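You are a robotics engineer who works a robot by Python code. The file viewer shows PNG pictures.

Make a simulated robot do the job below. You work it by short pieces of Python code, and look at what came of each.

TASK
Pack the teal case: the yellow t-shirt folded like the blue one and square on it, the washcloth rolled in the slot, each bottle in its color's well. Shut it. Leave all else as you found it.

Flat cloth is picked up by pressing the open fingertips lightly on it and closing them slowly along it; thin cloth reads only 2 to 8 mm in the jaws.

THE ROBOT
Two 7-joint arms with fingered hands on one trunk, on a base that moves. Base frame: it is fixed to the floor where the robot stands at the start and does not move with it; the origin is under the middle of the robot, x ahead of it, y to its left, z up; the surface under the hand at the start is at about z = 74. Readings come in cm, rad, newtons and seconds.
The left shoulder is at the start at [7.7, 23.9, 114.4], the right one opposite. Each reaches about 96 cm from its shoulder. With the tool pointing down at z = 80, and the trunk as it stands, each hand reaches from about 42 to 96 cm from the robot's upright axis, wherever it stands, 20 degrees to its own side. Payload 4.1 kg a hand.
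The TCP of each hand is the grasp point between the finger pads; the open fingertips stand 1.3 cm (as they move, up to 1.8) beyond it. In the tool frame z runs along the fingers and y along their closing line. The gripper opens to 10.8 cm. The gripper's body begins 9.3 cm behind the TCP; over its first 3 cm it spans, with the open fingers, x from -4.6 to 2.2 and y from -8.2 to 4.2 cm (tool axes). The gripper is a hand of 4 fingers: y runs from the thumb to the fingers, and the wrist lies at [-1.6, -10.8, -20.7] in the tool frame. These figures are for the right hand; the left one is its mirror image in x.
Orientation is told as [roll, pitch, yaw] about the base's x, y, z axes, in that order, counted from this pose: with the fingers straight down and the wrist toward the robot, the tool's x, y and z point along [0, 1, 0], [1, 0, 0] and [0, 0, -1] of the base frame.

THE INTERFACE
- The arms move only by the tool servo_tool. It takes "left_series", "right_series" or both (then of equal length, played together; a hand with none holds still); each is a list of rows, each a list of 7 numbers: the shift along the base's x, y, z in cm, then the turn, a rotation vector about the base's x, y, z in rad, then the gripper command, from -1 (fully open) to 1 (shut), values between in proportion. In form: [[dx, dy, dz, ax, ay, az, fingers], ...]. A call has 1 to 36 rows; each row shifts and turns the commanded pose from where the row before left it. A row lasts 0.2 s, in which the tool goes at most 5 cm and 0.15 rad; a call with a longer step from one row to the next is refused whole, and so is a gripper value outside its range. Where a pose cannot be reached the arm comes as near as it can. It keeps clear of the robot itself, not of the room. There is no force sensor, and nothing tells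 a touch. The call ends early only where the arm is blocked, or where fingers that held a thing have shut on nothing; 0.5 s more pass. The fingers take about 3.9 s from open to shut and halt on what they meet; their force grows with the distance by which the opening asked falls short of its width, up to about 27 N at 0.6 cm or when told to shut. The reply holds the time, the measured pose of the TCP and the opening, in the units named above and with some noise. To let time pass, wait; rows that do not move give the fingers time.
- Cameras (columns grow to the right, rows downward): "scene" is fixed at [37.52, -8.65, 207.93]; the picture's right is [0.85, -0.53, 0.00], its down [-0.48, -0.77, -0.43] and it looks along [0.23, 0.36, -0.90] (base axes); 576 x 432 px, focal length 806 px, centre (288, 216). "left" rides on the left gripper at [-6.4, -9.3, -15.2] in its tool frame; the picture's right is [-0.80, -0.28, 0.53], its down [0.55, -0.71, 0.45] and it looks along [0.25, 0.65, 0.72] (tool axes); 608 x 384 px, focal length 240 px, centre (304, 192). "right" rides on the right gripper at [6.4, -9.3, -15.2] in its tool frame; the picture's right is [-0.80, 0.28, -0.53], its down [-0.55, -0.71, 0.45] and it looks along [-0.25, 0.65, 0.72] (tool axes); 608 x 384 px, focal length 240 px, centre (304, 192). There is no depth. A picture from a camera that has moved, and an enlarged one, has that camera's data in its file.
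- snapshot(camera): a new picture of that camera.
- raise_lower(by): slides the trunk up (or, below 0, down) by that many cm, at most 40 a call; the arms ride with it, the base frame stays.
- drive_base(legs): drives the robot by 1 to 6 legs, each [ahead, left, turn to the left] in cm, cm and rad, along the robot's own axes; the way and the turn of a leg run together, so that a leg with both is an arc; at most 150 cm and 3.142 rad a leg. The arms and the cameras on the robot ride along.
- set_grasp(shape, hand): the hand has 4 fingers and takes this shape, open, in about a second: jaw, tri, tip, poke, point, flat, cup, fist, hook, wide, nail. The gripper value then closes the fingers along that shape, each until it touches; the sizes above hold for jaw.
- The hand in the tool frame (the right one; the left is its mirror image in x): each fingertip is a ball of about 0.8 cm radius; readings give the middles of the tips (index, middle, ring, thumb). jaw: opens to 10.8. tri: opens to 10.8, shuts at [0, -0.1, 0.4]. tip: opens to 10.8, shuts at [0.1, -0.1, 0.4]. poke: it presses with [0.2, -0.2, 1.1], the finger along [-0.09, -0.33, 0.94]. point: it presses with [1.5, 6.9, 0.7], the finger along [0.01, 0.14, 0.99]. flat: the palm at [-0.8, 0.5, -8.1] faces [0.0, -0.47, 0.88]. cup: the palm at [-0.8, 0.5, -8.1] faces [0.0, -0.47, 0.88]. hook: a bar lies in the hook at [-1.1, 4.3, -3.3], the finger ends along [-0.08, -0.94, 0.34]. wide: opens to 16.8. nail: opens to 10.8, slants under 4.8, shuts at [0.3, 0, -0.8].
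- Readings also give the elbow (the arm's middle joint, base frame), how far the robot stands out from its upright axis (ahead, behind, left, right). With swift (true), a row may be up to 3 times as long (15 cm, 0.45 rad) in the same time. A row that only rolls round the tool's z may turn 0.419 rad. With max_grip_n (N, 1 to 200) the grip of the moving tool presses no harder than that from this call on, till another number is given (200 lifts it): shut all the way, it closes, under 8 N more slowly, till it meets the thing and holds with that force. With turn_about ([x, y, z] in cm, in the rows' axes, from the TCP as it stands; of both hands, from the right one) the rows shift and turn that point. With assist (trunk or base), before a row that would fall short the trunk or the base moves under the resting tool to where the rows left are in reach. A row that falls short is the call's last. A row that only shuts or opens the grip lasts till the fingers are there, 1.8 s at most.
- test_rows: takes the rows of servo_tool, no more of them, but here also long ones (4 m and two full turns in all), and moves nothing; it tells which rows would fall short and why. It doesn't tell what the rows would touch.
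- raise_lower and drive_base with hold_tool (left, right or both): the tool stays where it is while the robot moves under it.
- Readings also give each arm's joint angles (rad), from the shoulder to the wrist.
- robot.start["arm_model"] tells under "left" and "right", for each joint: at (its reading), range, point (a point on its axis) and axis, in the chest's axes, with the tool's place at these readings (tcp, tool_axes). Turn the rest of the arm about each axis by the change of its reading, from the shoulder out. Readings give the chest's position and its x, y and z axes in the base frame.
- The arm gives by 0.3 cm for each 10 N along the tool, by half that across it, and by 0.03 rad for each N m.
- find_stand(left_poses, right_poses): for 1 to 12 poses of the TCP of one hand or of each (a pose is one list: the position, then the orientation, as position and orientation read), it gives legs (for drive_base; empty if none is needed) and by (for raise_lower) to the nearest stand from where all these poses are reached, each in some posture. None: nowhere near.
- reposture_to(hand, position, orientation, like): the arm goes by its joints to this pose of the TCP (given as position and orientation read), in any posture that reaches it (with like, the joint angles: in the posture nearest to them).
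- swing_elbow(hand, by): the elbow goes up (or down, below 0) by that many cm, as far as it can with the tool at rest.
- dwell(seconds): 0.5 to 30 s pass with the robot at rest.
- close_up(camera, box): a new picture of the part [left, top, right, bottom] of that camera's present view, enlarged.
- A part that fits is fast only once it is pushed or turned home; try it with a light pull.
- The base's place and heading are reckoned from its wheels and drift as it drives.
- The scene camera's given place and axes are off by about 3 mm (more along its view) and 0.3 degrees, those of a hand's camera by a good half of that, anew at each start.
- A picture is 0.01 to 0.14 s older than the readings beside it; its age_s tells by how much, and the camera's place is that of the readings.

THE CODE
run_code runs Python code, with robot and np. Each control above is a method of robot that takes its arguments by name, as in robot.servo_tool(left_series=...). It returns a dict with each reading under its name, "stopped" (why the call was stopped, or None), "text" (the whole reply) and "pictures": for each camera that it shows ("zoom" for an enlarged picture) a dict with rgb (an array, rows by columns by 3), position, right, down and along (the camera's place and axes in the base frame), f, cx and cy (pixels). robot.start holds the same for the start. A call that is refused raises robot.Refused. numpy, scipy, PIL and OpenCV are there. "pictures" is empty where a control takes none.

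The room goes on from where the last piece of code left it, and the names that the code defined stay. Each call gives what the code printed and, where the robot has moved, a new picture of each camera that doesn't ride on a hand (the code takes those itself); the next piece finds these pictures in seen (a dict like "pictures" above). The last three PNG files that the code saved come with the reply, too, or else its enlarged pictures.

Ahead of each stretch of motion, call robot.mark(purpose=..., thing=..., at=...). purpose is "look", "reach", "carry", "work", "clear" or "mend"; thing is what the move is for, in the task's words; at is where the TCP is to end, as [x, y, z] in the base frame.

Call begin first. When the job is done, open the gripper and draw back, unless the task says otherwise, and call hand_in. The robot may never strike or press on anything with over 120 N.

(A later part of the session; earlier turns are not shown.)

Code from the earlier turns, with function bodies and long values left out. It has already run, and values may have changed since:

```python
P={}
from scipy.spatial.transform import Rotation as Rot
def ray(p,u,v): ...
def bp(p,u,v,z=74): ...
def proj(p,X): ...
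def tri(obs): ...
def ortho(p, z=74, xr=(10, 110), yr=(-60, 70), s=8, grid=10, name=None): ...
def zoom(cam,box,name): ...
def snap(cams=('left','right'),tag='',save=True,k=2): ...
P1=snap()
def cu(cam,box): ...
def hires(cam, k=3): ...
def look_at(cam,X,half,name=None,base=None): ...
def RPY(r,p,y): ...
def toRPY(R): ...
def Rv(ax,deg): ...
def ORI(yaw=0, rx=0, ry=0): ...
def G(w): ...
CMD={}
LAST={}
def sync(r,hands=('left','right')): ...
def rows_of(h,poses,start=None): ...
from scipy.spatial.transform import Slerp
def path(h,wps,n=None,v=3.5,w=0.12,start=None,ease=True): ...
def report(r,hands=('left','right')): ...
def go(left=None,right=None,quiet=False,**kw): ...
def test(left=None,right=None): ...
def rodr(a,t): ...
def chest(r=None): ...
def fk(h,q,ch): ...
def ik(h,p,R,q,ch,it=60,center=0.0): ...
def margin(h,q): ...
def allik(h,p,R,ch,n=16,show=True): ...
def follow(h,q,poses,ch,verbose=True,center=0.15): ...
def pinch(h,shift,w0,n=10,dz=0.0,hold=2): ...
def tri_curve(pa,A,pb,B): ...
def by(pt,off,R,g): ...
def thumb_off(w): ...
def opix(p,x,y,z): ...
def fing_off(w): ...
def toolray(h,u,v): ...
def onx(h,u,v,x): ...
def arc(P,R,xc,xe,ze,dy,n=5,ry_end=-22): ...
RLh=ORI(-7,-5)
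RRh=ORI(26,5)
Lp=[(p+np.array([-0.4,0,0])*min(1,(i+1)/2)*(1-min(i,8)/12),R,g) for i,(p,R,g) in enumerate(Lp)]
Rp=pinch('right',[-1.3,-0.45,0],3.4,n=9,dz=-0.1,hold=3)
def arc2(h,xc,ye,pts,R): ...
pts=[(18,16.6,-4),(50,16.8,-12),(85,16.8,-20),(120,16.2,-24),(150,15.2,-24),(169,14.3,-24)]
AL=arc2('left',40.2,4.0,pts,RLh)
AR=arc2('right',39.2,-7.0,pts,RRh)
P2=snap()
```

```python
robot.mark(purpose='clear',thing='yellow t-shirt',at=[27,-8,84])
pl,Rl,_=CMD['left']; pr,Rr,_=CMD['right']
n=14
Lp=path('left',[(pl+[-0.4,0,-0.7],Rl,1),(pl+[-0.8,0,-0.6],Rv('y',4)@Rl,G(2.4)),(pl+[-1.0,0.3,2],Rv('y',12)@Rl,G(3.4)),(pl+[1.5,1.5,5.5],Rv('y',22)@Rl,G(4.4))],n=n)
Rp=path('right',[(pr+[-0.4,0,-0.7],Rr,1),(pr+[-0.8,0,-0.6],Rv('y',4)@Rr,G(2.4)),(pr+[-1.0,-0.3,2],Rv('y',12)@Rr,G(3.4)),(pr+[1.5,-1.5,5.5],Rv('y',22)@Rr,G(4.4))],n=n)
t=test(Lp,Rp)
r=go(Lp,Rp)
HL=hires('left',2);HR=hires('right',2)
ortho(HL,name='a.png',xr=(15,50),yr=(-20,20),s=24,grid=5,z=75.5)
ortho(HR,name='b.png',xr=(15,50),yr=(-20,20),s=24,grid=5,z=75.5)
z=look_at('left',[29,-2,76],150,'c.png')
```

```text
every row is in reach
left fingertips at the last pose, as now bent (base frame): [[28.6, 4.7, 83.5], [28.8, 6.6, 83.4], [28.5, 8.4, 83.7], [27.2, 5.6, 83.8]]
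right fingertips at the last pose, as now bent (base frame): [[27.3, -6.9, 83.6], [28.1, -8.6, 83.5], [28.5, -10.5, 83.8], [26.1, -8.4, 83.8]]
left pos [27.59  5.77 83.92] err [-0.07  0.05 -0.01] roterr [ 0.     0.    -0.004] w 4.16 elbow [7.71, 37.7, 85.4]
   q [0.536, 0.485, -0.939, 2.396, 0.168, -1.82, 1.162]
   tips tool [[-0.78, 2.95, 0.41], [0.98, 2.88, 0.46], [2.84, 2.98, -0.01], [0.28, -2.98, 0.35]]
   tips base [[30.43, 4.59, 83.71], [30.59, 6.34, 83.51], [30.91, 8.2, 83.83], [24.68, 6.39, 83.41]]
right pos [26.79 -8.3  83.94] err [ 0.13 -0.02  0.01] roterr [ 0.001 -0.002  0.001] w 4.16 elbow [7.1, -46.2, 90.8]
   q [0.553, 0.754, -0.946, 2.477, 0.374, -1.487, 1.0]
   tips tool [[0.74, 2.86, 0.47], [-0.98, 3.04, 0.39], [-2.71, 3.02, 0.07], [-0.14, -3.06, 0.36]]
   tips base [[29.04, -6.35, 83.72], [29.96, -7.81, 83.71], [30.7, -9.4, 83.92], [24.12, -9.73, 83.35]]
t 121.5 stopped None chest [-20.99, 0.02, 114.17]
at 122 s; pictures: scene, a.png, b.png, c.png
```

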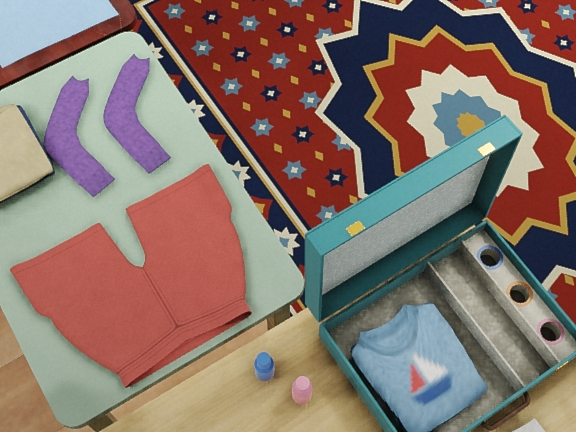

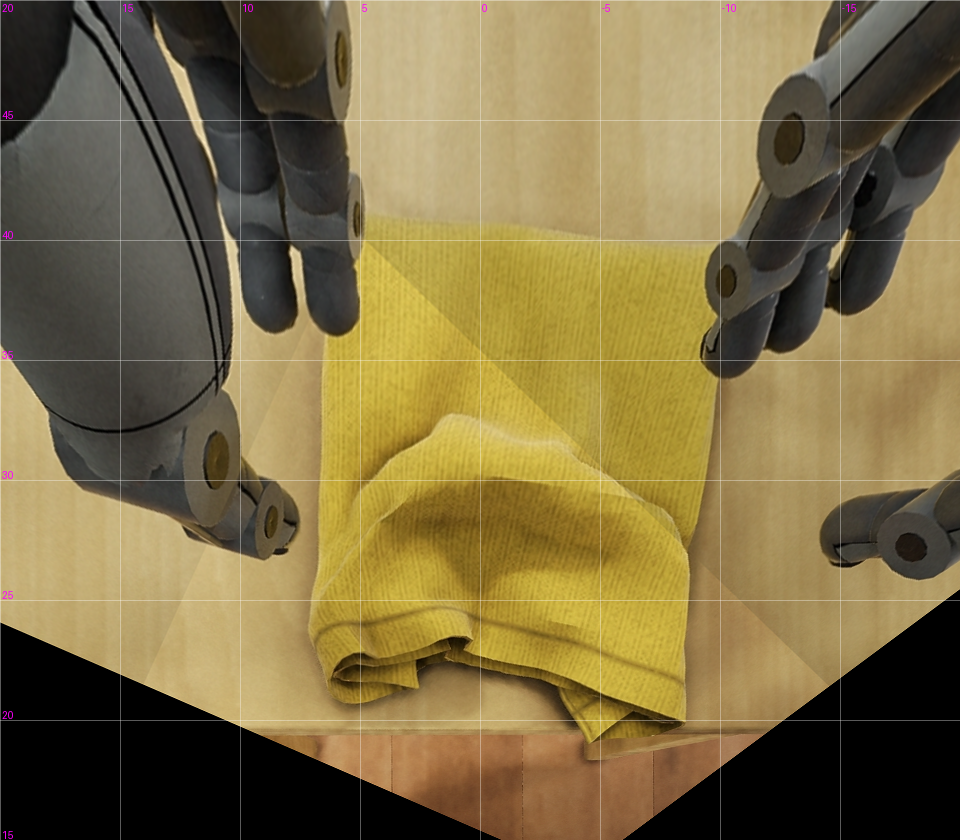

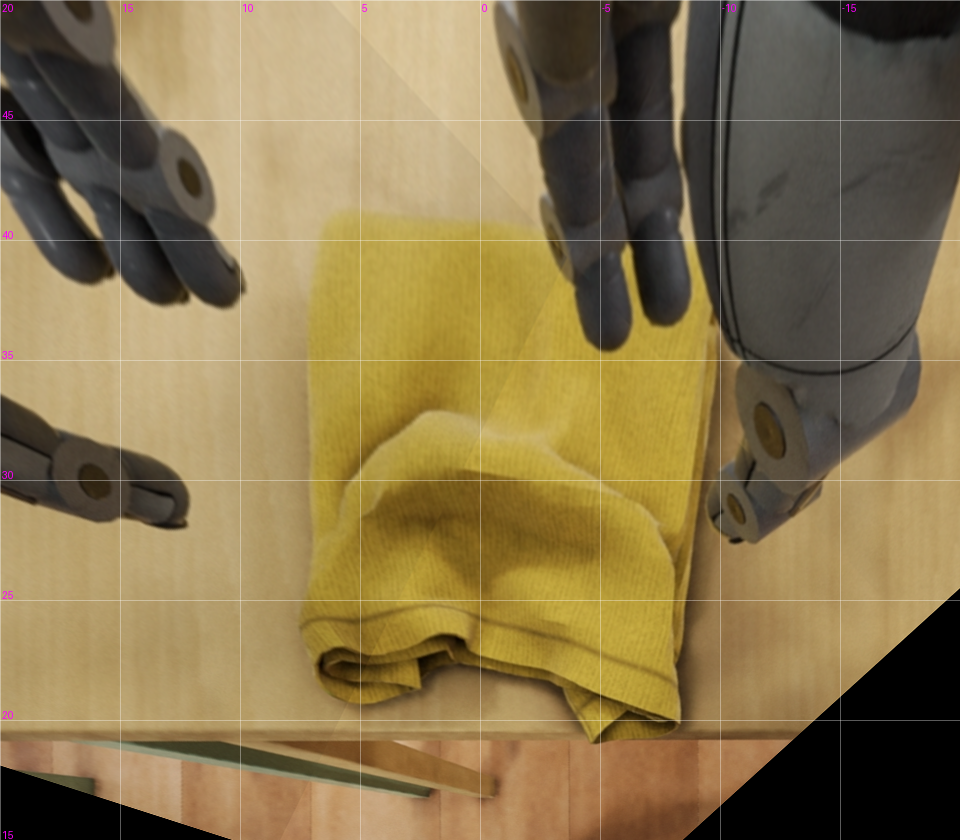

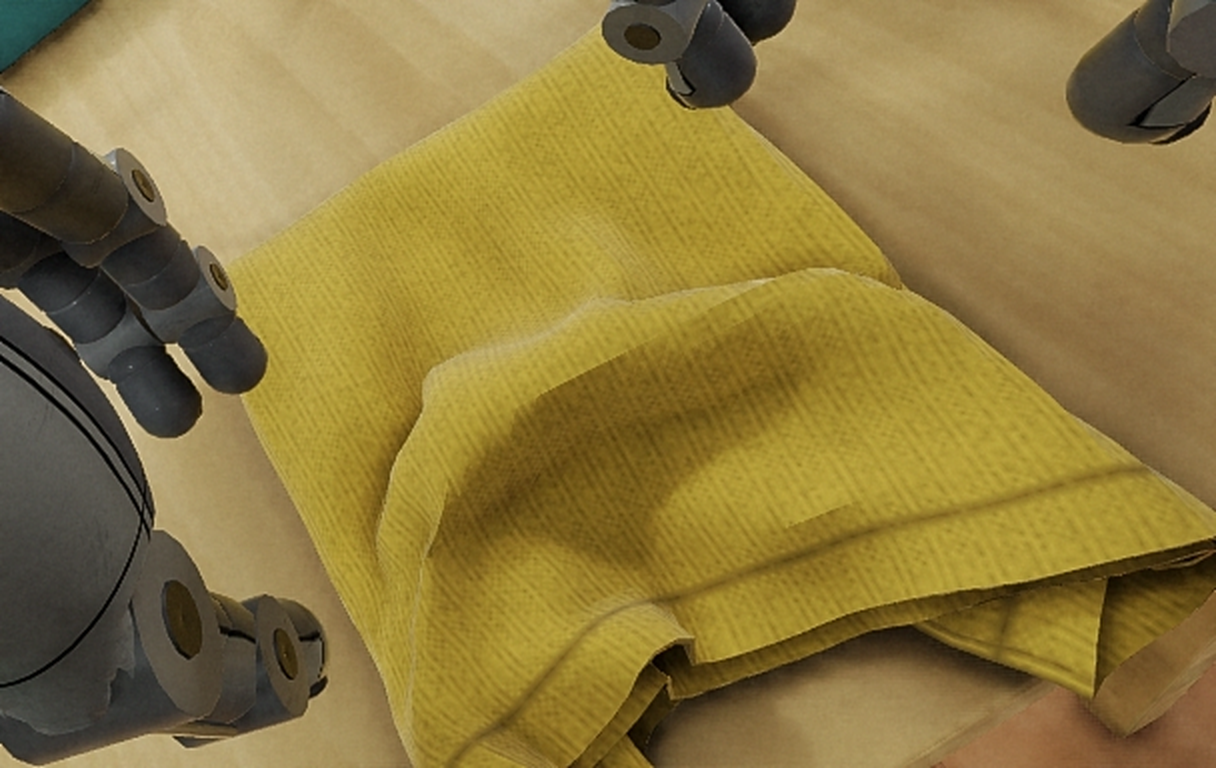

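```python
def campose(h,p,R):
    s=1 if h=='right' else -1
    c=np.array([6.4*s,-9.3,-15.2])
    if h=='left': rt,dn,al=np.array([-0.80,-0.28,0.53]),np.array([0.55,-0.71,0.45]),np.array([0.25,0.65,0.72])
    else: rt,dn,al=np.array([-0.80,0.28,-0.53]),np.array([-0.55,-0.71,0.45]),np.array([-0.25,0.65,0.72])
    return dict(position=np.array(p)+R@c,right=R@rt,down=R@dn,along=R@al,f=240.1,cx=304,cy=192)
c=campose('left',[31.15,-23.38,78.09],ORI(-90))
for nm,u,v in [('cab',917,208),('cab2',1195,20),('pur',712,272),('pur2',808,205),('blk',668,300),('door',578,303),('floor',1216,300),('floor',1100,420)]:
    print(nm,np.round(bp(c,u/2,v/2,0)))
c=campose('left',[30.72,9.08,80.12],ORI(-90,8))
for u,v in [(897,360),(920,210),(1080,103),(1216,88),(1000,485),(1216,520)]: print('base',np.round(bp(c,u/2,v/2,18)),np.round(bp(c,u/2,v/2,25)))
ortho(P['right'],z=0,xr=(-20,260),yr=(-220,40),s=3,grid=20,name='a.png')
ortho(P1['right'],z=0,xr=(-20,260),yr=(-220,40),s=3,grid=20,name='b.png')
RLc=ORI(-19,-4,5); RRc=ORI(11,4,5); g4=G(4.0)
THR=np.array([-0.14,-3.0,0.33]); THL=np.array([0.25,-2.95,0.33])
GL=by([37.5,3.7,75.55],THL,RLc,g4); GR=by([36.5,-8.0,75.55],THR,RRc,g4)
print(GL[0],GR[0])
t=test([(GL[0]+[0,0,5],RLc,g4),GL],[(GR[0]+[0,0,5],RRc,g4),GR])
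```

```text
cab [-24. -90.   0.]
cab2 [-79. -91.   0.]
pur [  18. -111.    0.]
pur2 [ -10. -110.   -0.]
blk [  32. -112.    0.]
door [  56. -134.    0.]
floor [-36. -44.   0.]
floor [-13. -36.   0.]
base [  5. -11.  18.] [ 7. -8. 25.]
base [-13. -31.  18.] [ -9. -26.  25.]
base [-38. -31.  18.] [-33. -27.  25.]
base [-47. -21.  18.] [-41. -18.  25.]
base [ 7. 10. 18.] [ 8. 11. 25.]
base [-7. 22. 18.] [-4. 22. 25.]
[40.22634482  2.51257861 75.72599533] [39.43582517 -7.2970649  75.67374484]
every row is in reach
left fingertips at the last pose, as now bent (base frame): [[42.6, 0.8, 75.2], [43.2, 2.5, 74.9], [43.9, 4.2, 75.2], [37.4, 3.8, 75.5]]
right fingertips at the last pose, as now bent (base frame): [[42.2, -5.9, 75.2], [42.6, -7.6, 75.0], [43.0, -9.4, 75.1], [36.6, -8.0, 75.6]]
at 122 s; pictures: scene, a.png, b.png
```

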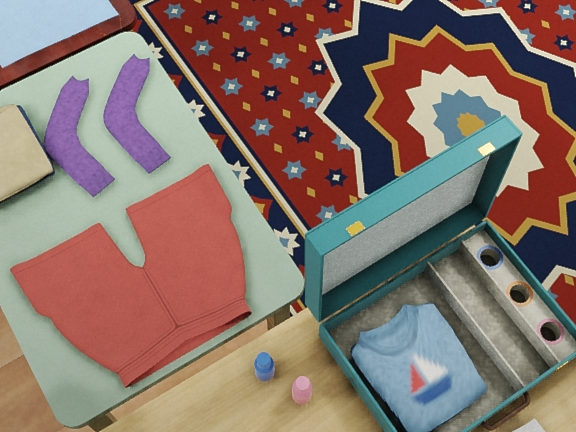

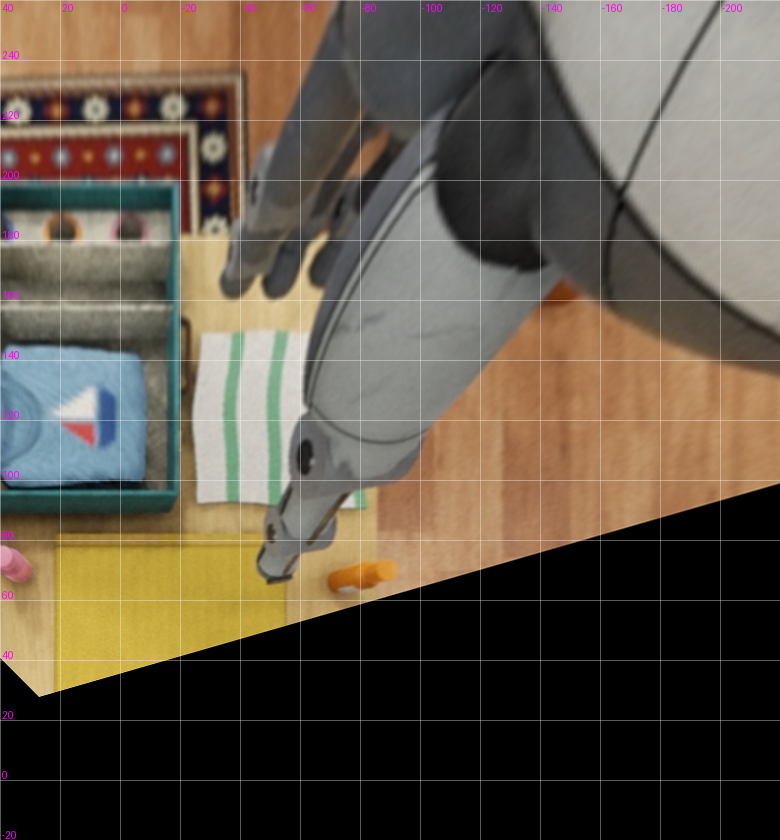

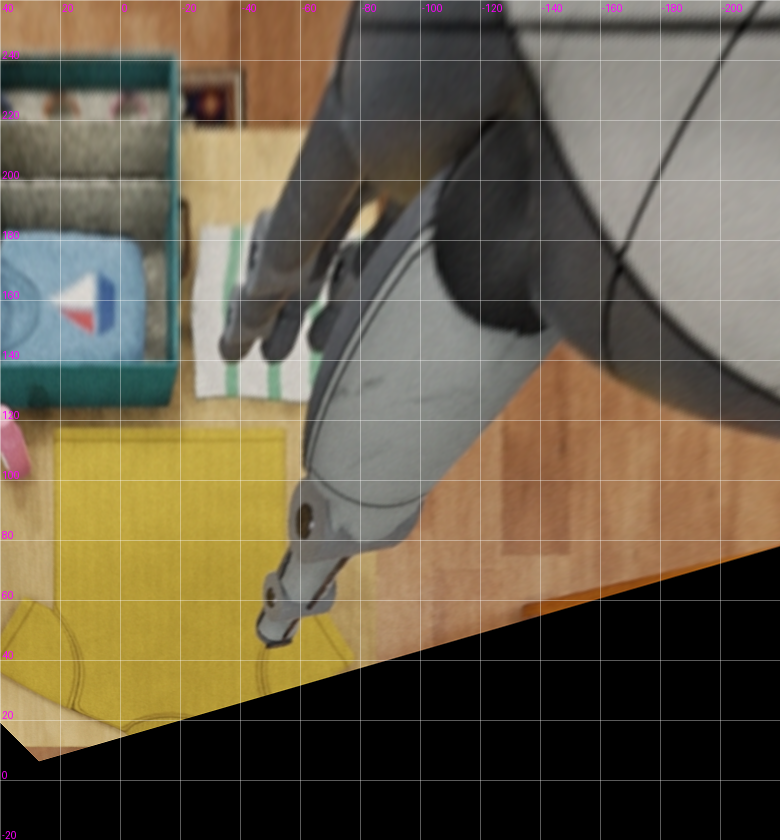

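```python
robot.mark(purpose='reach',thing='yellow t-shirt',at=(GR[0]+[0,0,3.2]).tolist())
n=9
r=go(path('left',[(GL[0]+[-3,0.8,6],RLc,g4),(GL[0]+[0,0,3.2],RLc,g4)],n=n),path('right',[(GR[0]+[-3,-0.3,6],RRc,g4),(GR[0]+[0,0,3.2],RRc,g4)],n=n))
HL=hires('left',2);HR=hires('right',2)
ortho(HL,name='a.png',xr=(25,50),yr=(-20,15),s=26,grid=5,z=75.3)
ortho(HR,name='b.png',xr=(25,50),yr=(-20,15),s=26,grid=5,z=75.3)
print(HL['position'],HR['position'])
```

```text
left pos [40.22  2.56 78.86] err [-0.01  0.05 -0.07] roterr [ 0.003 -0.003  0.   ] w 3.91 elbow [13.2, 35.3, 89.1]
   q [0.7, 0.449, -0.857, 1.913, 0.476, -1.447, 0.871]
   tips tool [[-0.69, 2.77, 0.35], [1.02, 2.77, 0.42], [2.78, 2.86, 0.06], [0.16, -2.96, 0.3]]
   tips base [[42.58, 0.97, 78.41], [43.13, 2.58, 78.19], [43.81, 4.23, 78.38], [37.46, 3.67, 78.72]]
right pos [39.59 -7.2  78.88] err [0.15 0.1  0.01] roterr [ 0.002  0.    -0.001] w 3.96 elbow [12.7, -39.7, 91.0]
   q [0.696, 0.583, -0.901, 1.995, 0.487, -1.463, 1.045]
   tips tool [[0.75, 2.79, 0.46], [-0.97, 2.8, 0.4], [-2.86, 2.82, 0.08], [-0.15, -2.8, 0.33]]
   tips base [[42.14, -5.89, 78.29], [42.48, -7.57, 78.2], [42.88, -9.44, 78.35], [36.85, -7.87, 78.74]]
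t 124.0 stopped None chest [-20.87, 0.05, 114.21]
[30.72  0.63 95.12] [30.55 -3.78 95.18]
at 124 s; pictures: scene, a.png, b.png
```

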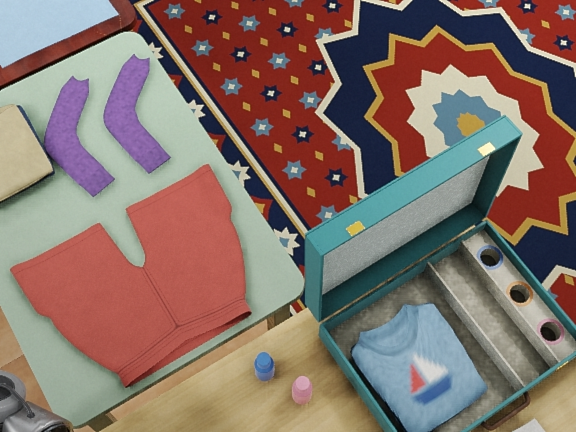

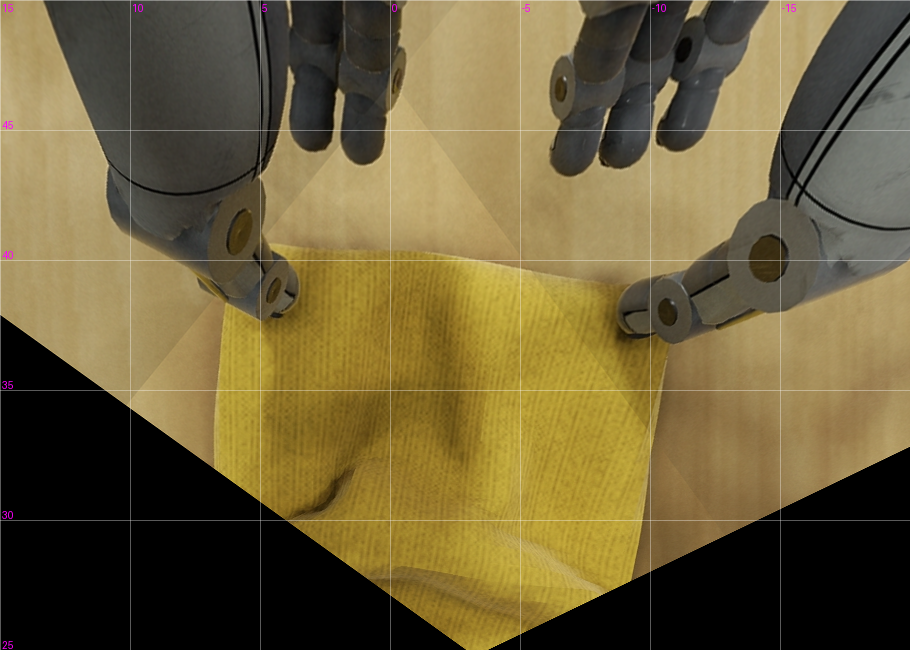

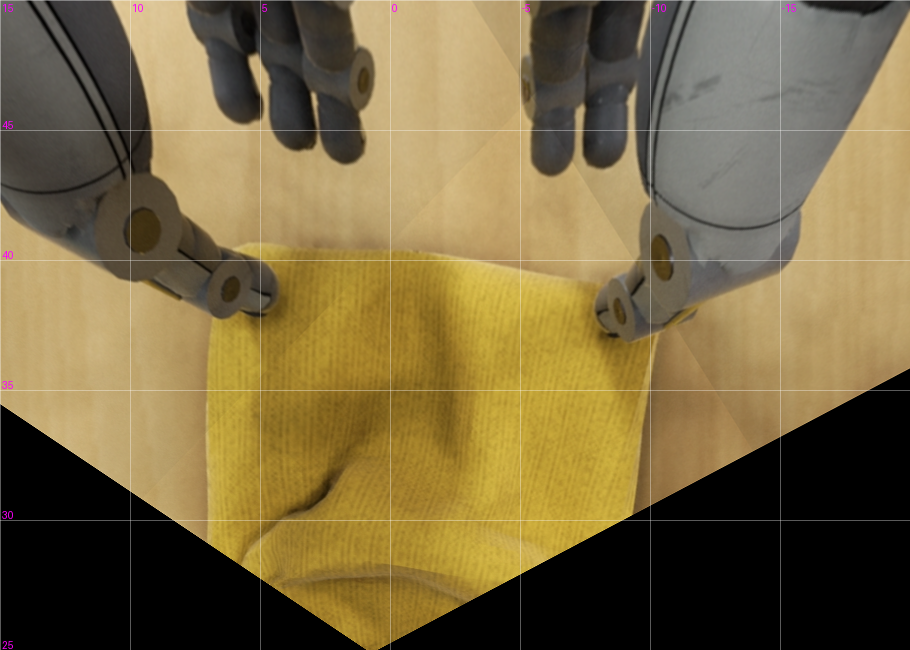

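```python
RLc=ORI(-20,-5,5); RRc=ORI(10,5,5)
GL=by([37.3,3.7,75.55],THL,RLc,g4); GR=by([35.9,-7.9,75.55],THR,RRc,g4)
robot.mark(purpose='reach',thing='yellow t-shirt',at=GR[0].tolist())
r=go(path('left',[(GL[0]+[0,0,1.6],RLc,g4),GL],n=6),path('right',[(GR[0]+[0,0,1.6],RRc,g4),GR],n=6))
z=look_at('left',[39,-2,75],130,'a.png')
z=look_at('right',[39,-2,75],130,'b.png')
```

```text
left pos [39.91  2.52 75.94] err [-0.1   0.05  0.19] roterr [ 0.001  0.004 -0.   ] w 4.16 elbow [11.8, 35.5, 87.9]
   q [0.656, 0.445, -0.873, 1.871, 0.461, -1.365, 0.843]
   tips tool [[-0.69, 2.77, 0.35], [1.02, 2.77, 0.42], [2.78, 2.86, 0.06], [0.24, -2.88, 0.18]]
   tips base [[42.24, 0.88, 75.51], [42.81, 2.47, 75.25], [43.53, 4.12, 75.41], [37.28, 3.73, 75.9]]
right pos [38.94 -7.18 75.86] err [0.09 0.07 0.18] roterr [-0.003  0.002  0.   ] w 4.0 elbow [11.4, -39.8, 89.7]
   q [0.654, 0.578, -0.934, 1.962, 0.436, -1.403, 1.068]
   tips tool [[0.75, 2.79, 0.46], [-0.97, 2.8, 0.4], [-2.86, 2.82, 0.08], [-0.15, -2.8, 0.33]]
   tips base [[41.51, -5.9, 75.27], [41.82, -7.59, 75.16], [42.19, -9.47, 75.29], [36.19, -7.8, 75.72]]
t 125.7 stopped None chest [-21.01, 0.05, 114.25]
at 126 s; pictures: scene, a.png, b.png
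```

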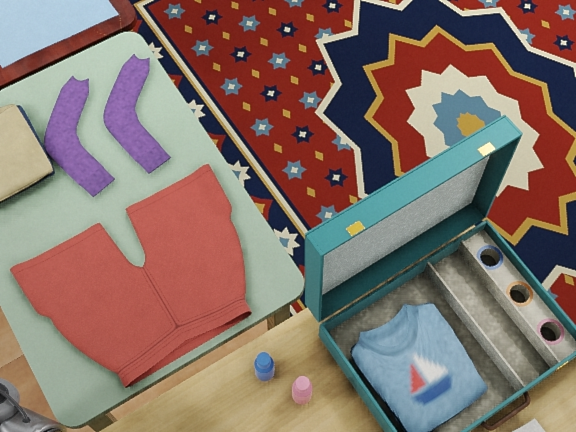

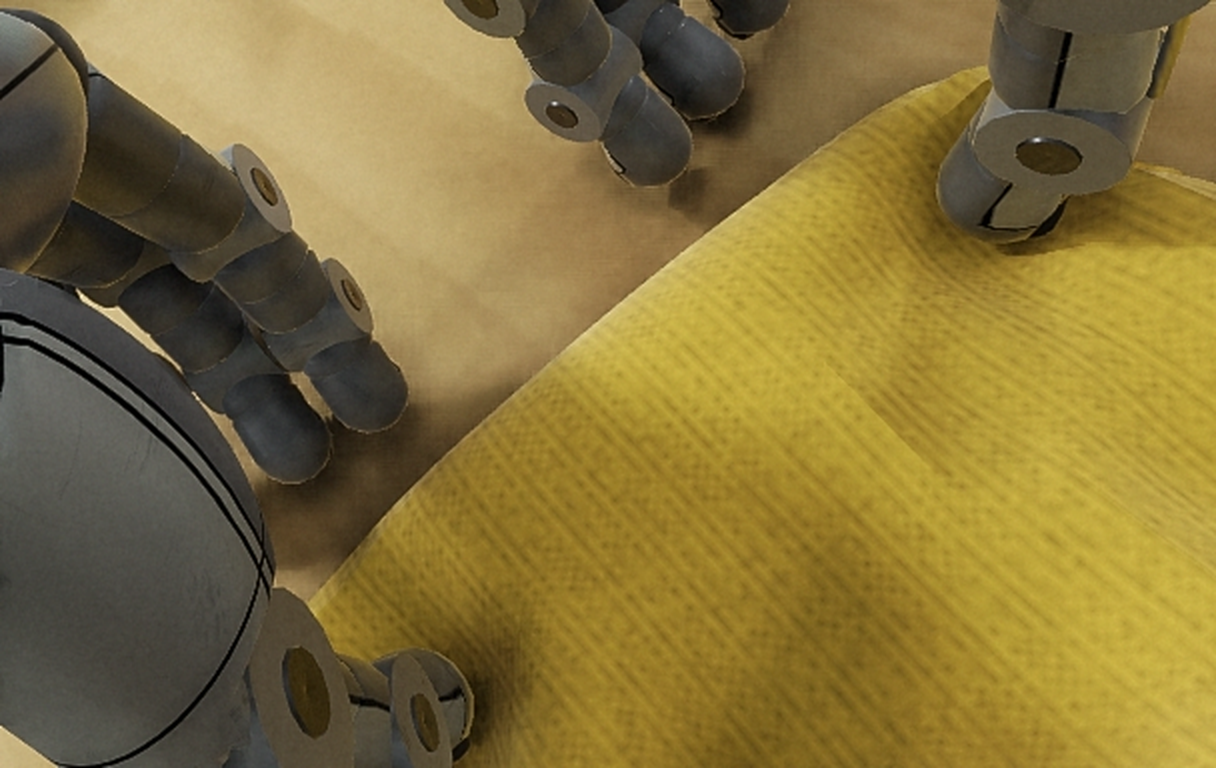

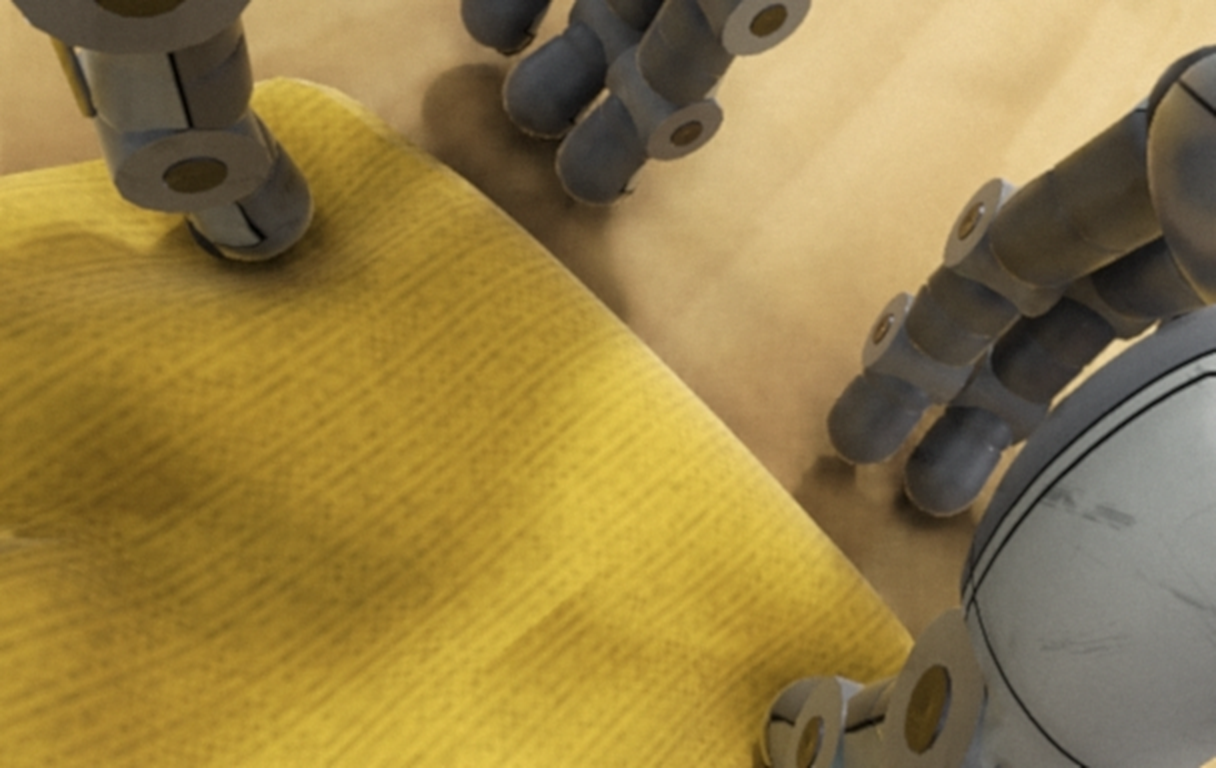

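```python
robot.mark(purpose='reach',thing='yellow t-shirt',at=[37.4,-7.5,75.7])
def scoop(h,th,off,Ra,Rb,w0,n=10,hold=3,wend=0.7):
    out=[]
    for i in range(1,n+1):
        t=i/n; w=w0*(1-t); R=Slerp([0,1],Rot.from_matrix([Ra,Rb]))(min(1,t*3)).as_matrix()
        o=np.array([off[0],-(max(w,wend)/2+0.85),off[2]]); out.append(by(th,o,R,G(w)))
    return out+[out[-1]]*hold
Lp=scoop('left',[37.3,3.7,75.6],THL,RLc,ORI(-20,-5,9),4.0)
Rp=scoop('right',[35.9,-7.9,75.55],THR,RRc,ORI(10,5,8),4.0)
r=go(Lp,Rp,max_grip_n=16)
z=look_at('left',[37,-2,75],140,'a.png')
z=look_at('right',[37,-2,75],140,'b.png')
```

```text
left pos [38.36  3.08 75.97] err [-0.02  0.01  0.15] roterr [ 0.003 -0.001 -0.002] w 0.29 elbow [12.0, 36.3, 88.3]
   q [0.661, 0.469, -0.869, 1.906, 0.536, -1.408, 0.852]
   tips tool [[-0.87, 0.87, 0.49], [1.0, 0.88, 0.52], [2.85, 0.15, 0.09], [-0.12, -1.03, 0.21]]
   tips base [[38.79, 1.92, 75.5], [39.44, 3.66, 75.22], [39.45, 5.67, 75.49], [37.33, 3.32, 75.9]]
right pos [37.26 -7.5  75.88] err [0.17 0.07 0.13] roterr [ 0.002 -0.002 -0.005] w 1.12 elbow [10.9, -40.4, 89.6]
   q [0.641, 0.59, -0.92, 2.005, 0.482, -1.442, 1.075]
   tips tool [[0.78, 1.17, 0.27], [-1.01, 1.13, 0.26], [-2.77, 0.71, 0.05], [0.16, -0.79, 0.19]]
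   tips base [[38.23, -6.5, 75.56], [38.5, -8.26, 75.38], [38.41, -10.08, 75.44], [36.44, -7.47, 75.8]]
t 129.4 stopped None chest [-20.96, 0.05, 114.17]
at 130 s; pictures: scene, a.png, b.png
```

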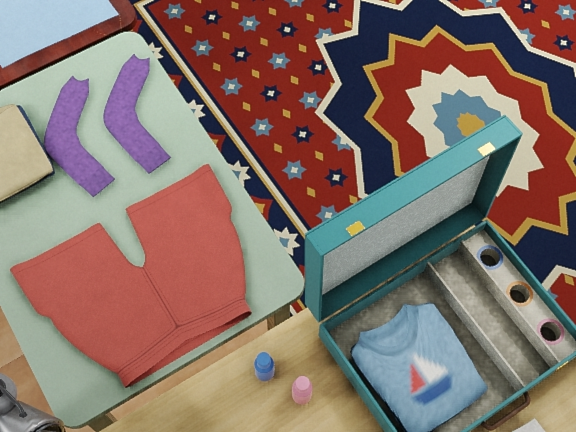

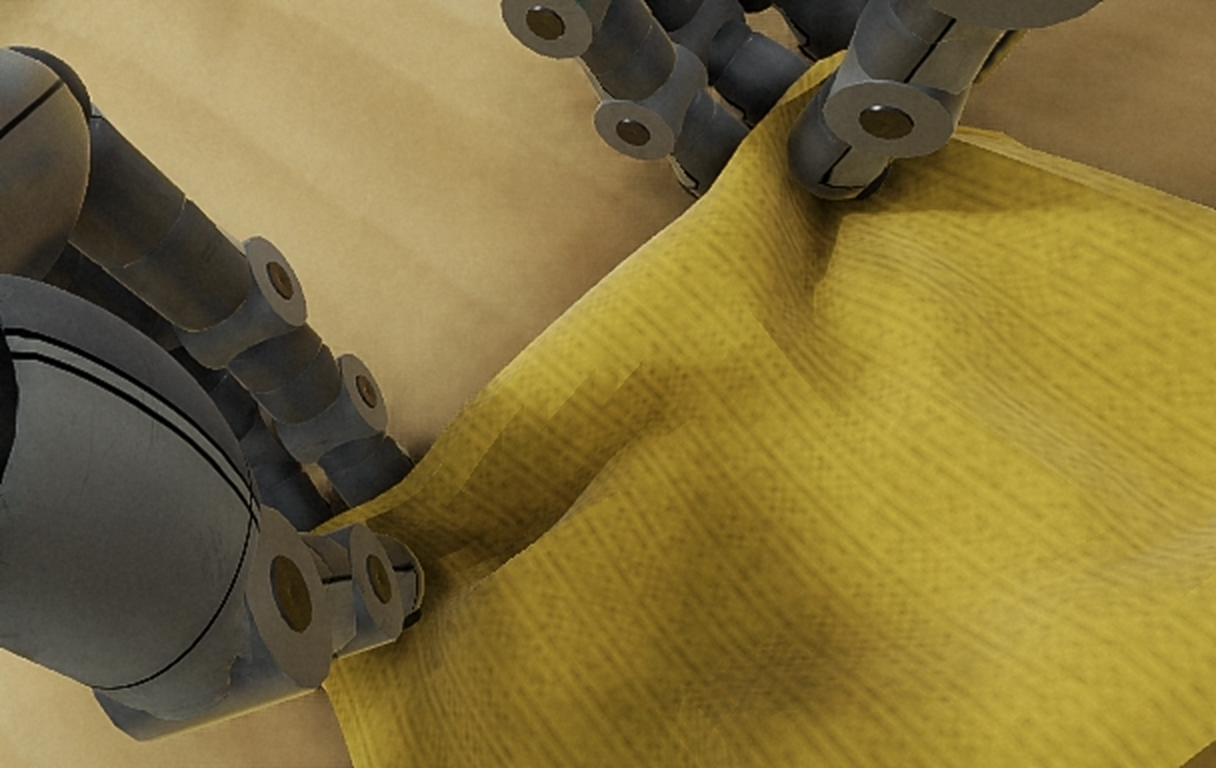

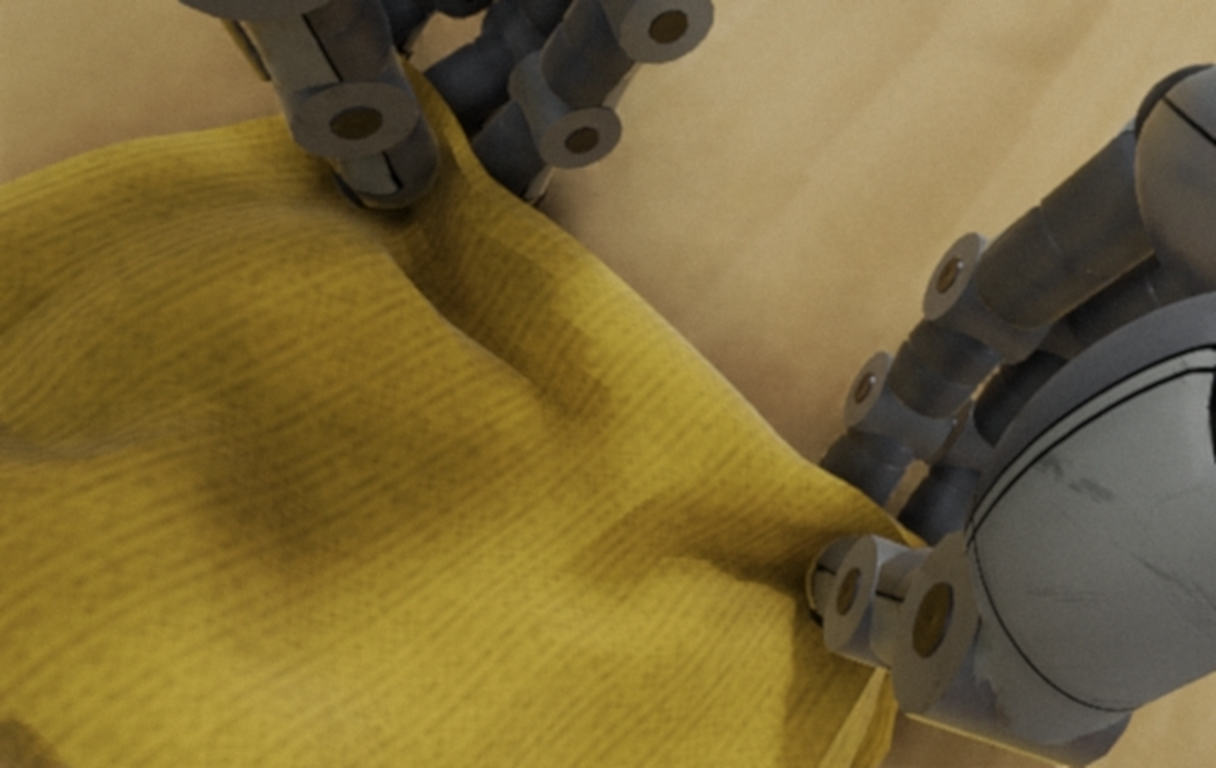

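```python
robot.mark(purpose='carry',thing='yellow t-shirt',at=[36,-7.3,88])
pl,Rl,_=CMD['left']; pr,Rr,_=CMD['right']
RLk=ORI(-17,-6,0); RRk=ORI(13,6,0)
n=11
r=go(path('left',[(pl+[-0.2,0,3],Rl,1),([36.2,3.4,88],RLk,1)],n=n),path('right',[(pr+[-0.1,0,3],Rr,1),([35.7,-7.3,88],RRk,1)],n=n))
P2=snap()
```

```text
left pos [36.15  3.47 87.91] err [-0.05  0.07 -0.09] roterr [ 0.003  0.004 -0.003] w 0.09 elbow [13.9, 36.9, 90.7]
   q [0.728, 0.497, -0.799, 2.192, 0.475, -1.653, 0.993]
   tips tool [[-0.85, 0.82, 0.38], [0.84, 0.8, 0.5], [2.8, -0.08, 0.07], [-0.03, -1.02, 0.3]]
   tips base [[36.68, 2.38, 87.64], [37.16, 3.98, 87.35], [36.9, 6.15, 87.56], [35.17, 3.71, 87.59]]
right pos [35.82 -7.21 88.02] err [0.12 0.09 0.02] roterr [ 0.004  0.001 -0.004] w 0.72 elbow [13.4, -41.6, 93.3]
   q [0.735, 0.646, -0.834, 2.258, 0.518, -1.614, 1.122]
   tips tool [[0.95, 0.95, 0.36], [-1.06, 1.0, 0.4], [-2.85, 0.51, 0.09], [0.16, -0.79, 0.19]]
   tips base [[36.54, -6.04, 87.78], [37.03, -7.97, 87.53], [36.95, -9.85, 87.64], [35.01, -7.21, 87.83]]
t 133.0 stopped None chest [-20.9, 0.05, 114.27]
at 133 s; pictures: scene, left.png, right.png
```

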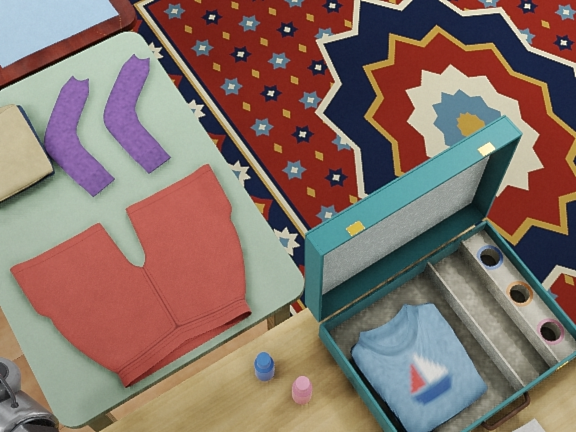

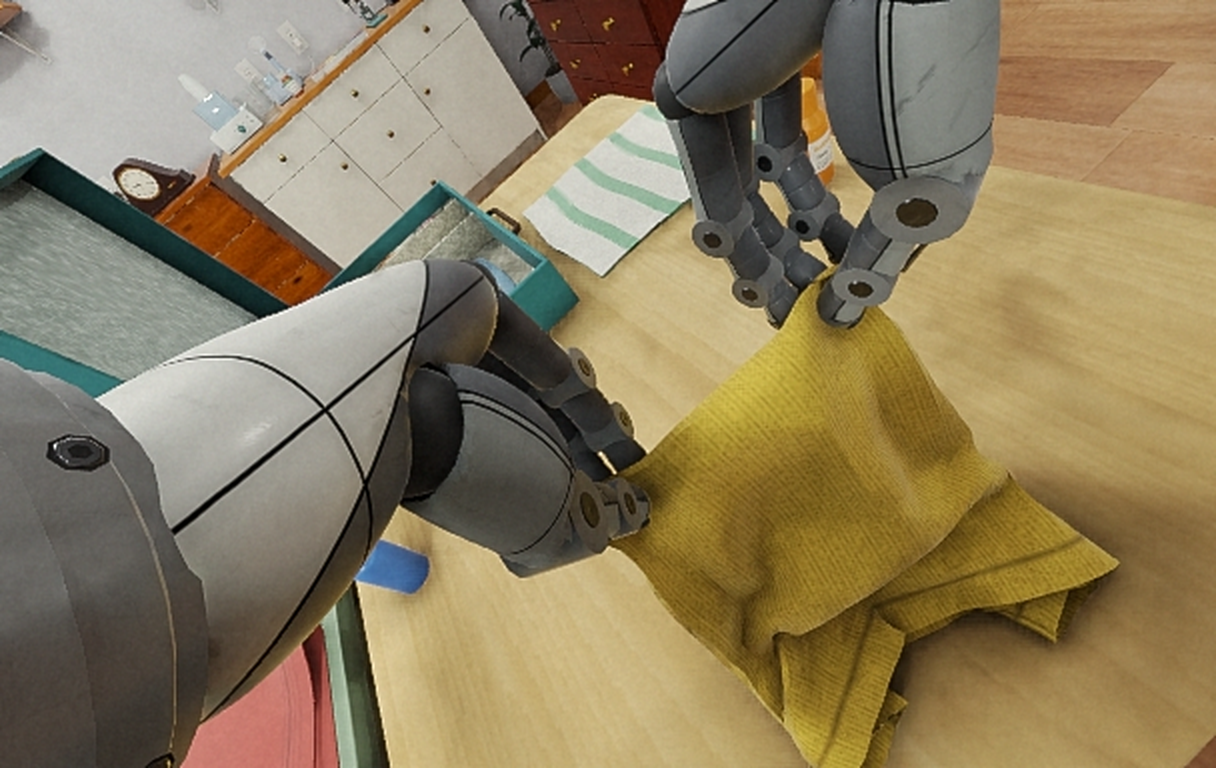

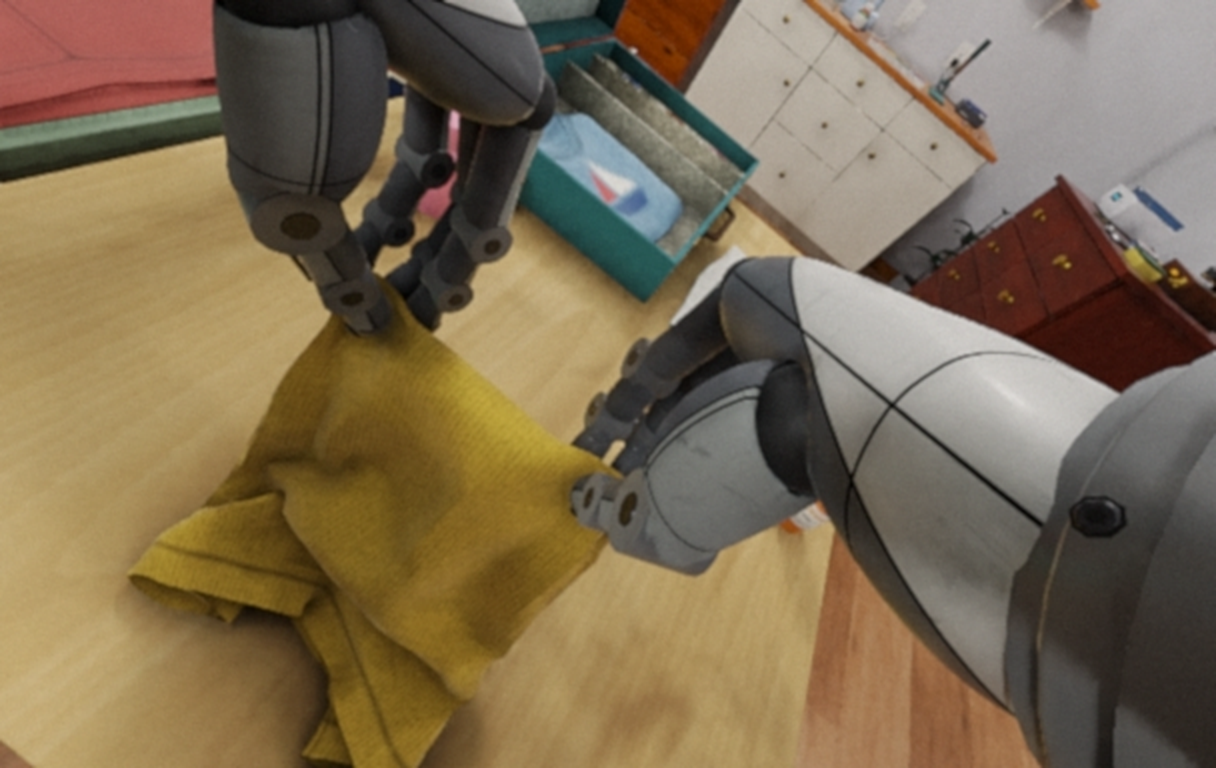

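```python
robot.mark(purpose='carry',thing='yellow t-shirt',at=[37,-7.3,105])
n=12
Lp=path('left',[([37.3,3.4,105],RLk,1)],n=n); Rp=path('right',[([37,-7.3,105],RRk,1)],n=n)
t=test(Lp,Rp)
if 'every row' in t['text']: r=go(Lp,Rp)
P2=snap()
def twist(a,b):
    dth=b[2]-a[2]; c,s=np.cos(a[2]),np.sin(a[2]); d=np.array([[c,s],[-s,c]])@(np.array(b[:2])-a[:2])
    if abs(dth)<1e-6: return [d[0],d[1],0.]
    V=np.array([[np.sin(dth),-(1-np.cos(dth))],[1-np.cos(dth),np.sin(dth)]])/dth
    v=np.linalg.solve(V,d); return [float(v[0]),float(v[1]),float(dth)]
def simlegs(a,legs,n=20):
    a=np.array(a,float); out=[a.copy()]
    for L in legs:
        for i in range(n):
            th=a[2]+L[2]/n/2; a=a+[(np.cos(th)*L[0]-np.sin(th)*L[1])/n,(np.sin(th)*L[0]+np.cos(th)*L[1])/n,L[2]/n]; out.append(a.copy())
    return np.array(out)
W=[np.array(LAST['r']['robot x, y, heading']),np.array([-16,-36,0.25]),np.array([22,-69,0.85]),np.array([73,-65,np.pi/2])]
legs=[twist(a,b) for a,b in zip(W[:-1],W[1:])]; print(np.round(legs,2))
S=simlegs(W[0],legs)
def drect(p,x0,x1,y0,y1): return np.hypot(max(x0-p[0],0,p[0]-x1),max(y0-p[1],0,p[1]-y1))
for s in S[::4]:
    hp=s[:2]+58.7*np.array([np.cos(s[2]),np.sin(s[2])])
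    print(np.round(s,2),'table %.0f cab %.0f pur %.0f'%(drect(s,20,99,-30,29),drect(s,-90,-24,-135,-90),drect(s,-10,34,-135,-110)),'hands',np.round(hp))
```

```text
every row is in reach
left fingertips at the last pose, as now bent (base frame): [[37.8, 2.4, 104.7], [38.3, 4.0, 104.4], [38.1, 6.0, 104.6], [36.3, 3.6, 104.6]]
right fingertips at the last pose, as now bent (base frame): [[37.8, -6.1, 104.7], [38.4, -7.9, 104.5], [38.2, -9.8, 104.6], [36.3, -7.3, 104.9]]
left pos [ 37.21   3.43 105.  ] err [-0.09  0.03  0.  ] roterr [ 0.003  0.004 -0.005] w 0.11 elbow [21.8, 39.1, 107.5]
   q [1.164, 0.682, -0.75, 2.227, 0.948, -1.733, 1.211]
   tips tool [[-0.85, 0.82, 0.38], [0.84, 0.8, 0.5], [2.8, -0.08, 0.07], [-0.03, -1.02, 0.3]]
   tips base [[37.74, 2.34, 104.73], [38.22, 3.94, 104.44], [37.96, 6.11, 104.65], [36.23, 3.67, 104.68]]
right pos [ 37.11  -7.28 105.07] err [0.11 0.02 0.07] roterr [ 0.003  0.003 -0.006] w 0.7 elbow [20.4, -41.8, 107.1]
   q [1.114, 0.756, -0.695, 2.276, 0.962, -1.765, 1.243]
   tips tool [[0.95, 0.95, 0.36], [-0.98, 1.12, 0.35], [-2.85, 0.51, 0.09], [0.16, -0.79, 0.19]]
   tips base [[37.83, -6.11, 104.83], [38.42, -7.95, 104.64], [38.23, -9.92, 104.69], [36.3, -7.28, 104.88]]
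t 136.2 stopped None chest [-20.86, 0.06, 114.29]
[[  1.07 -36.72   0.25]
 [ 15.38 -48.72   0.6 ]
 [ 22.21 -47.33   0.72]]
[-21.61   0.21  -0.  ] table 42 cab 90 pur 111 hands [37.  0.]
[-21.22  -7.13   0.05] table 41 cab 83 pur 103 hands [37. -4.]
[-20.46 -14.43   0.1 ] table 40 cab 76 pur 96 hands [38. -9.]
[-19.33 -21.69   0.15] table 39 cab 68 pur 89 hands [ 39. -13.]
[-17.85 -28.89   0.2 ] table 38 cab 61 pur 81 hands [ 40. -17.]
[-16.   -36.     0.25] table 36 cab 55 pur 74 hands [ 41. -21.]
[-10.1  -44.34   0.37] table 33 cab 48 pur 66 hands [ 45. -23.]
[ -3.25 -51.91   0.49] table 32 cab 43 pur 58 hands [ 49. -24.]
[  4.46 -58.6    0.61] table 33 cab 42 pur 51 hands [ 53. -25.]
[ 12.92 -64.33   0.73] table 35 cab 45 pur 46 hands [ 57. -25.]
[ 22.   -69.     0.85] table 39 cab 51 pur 41 hands [ 61. -25.]
[ 32.22 -71.18   0.99] table 41 cab 59 pur 39 hands [ 64. -22.]
[ 42.64 -71.87   1.14] table 42 cab 69 pur 39 hands [ 67. -19.]
[ 53.06 -71.05   1.28] table 41 cab 79 pur 43 hands [ 70. -15.]
[ 63.25 -68.75   1.43] table 39 cab 90 pur 51 hands [ 72. -11.]
[ 73.   -65.     1.57] table 35 cab 100 pur 60 hands [73. -6.]
at 137 s; pictures: scene, left.png, right.png
```

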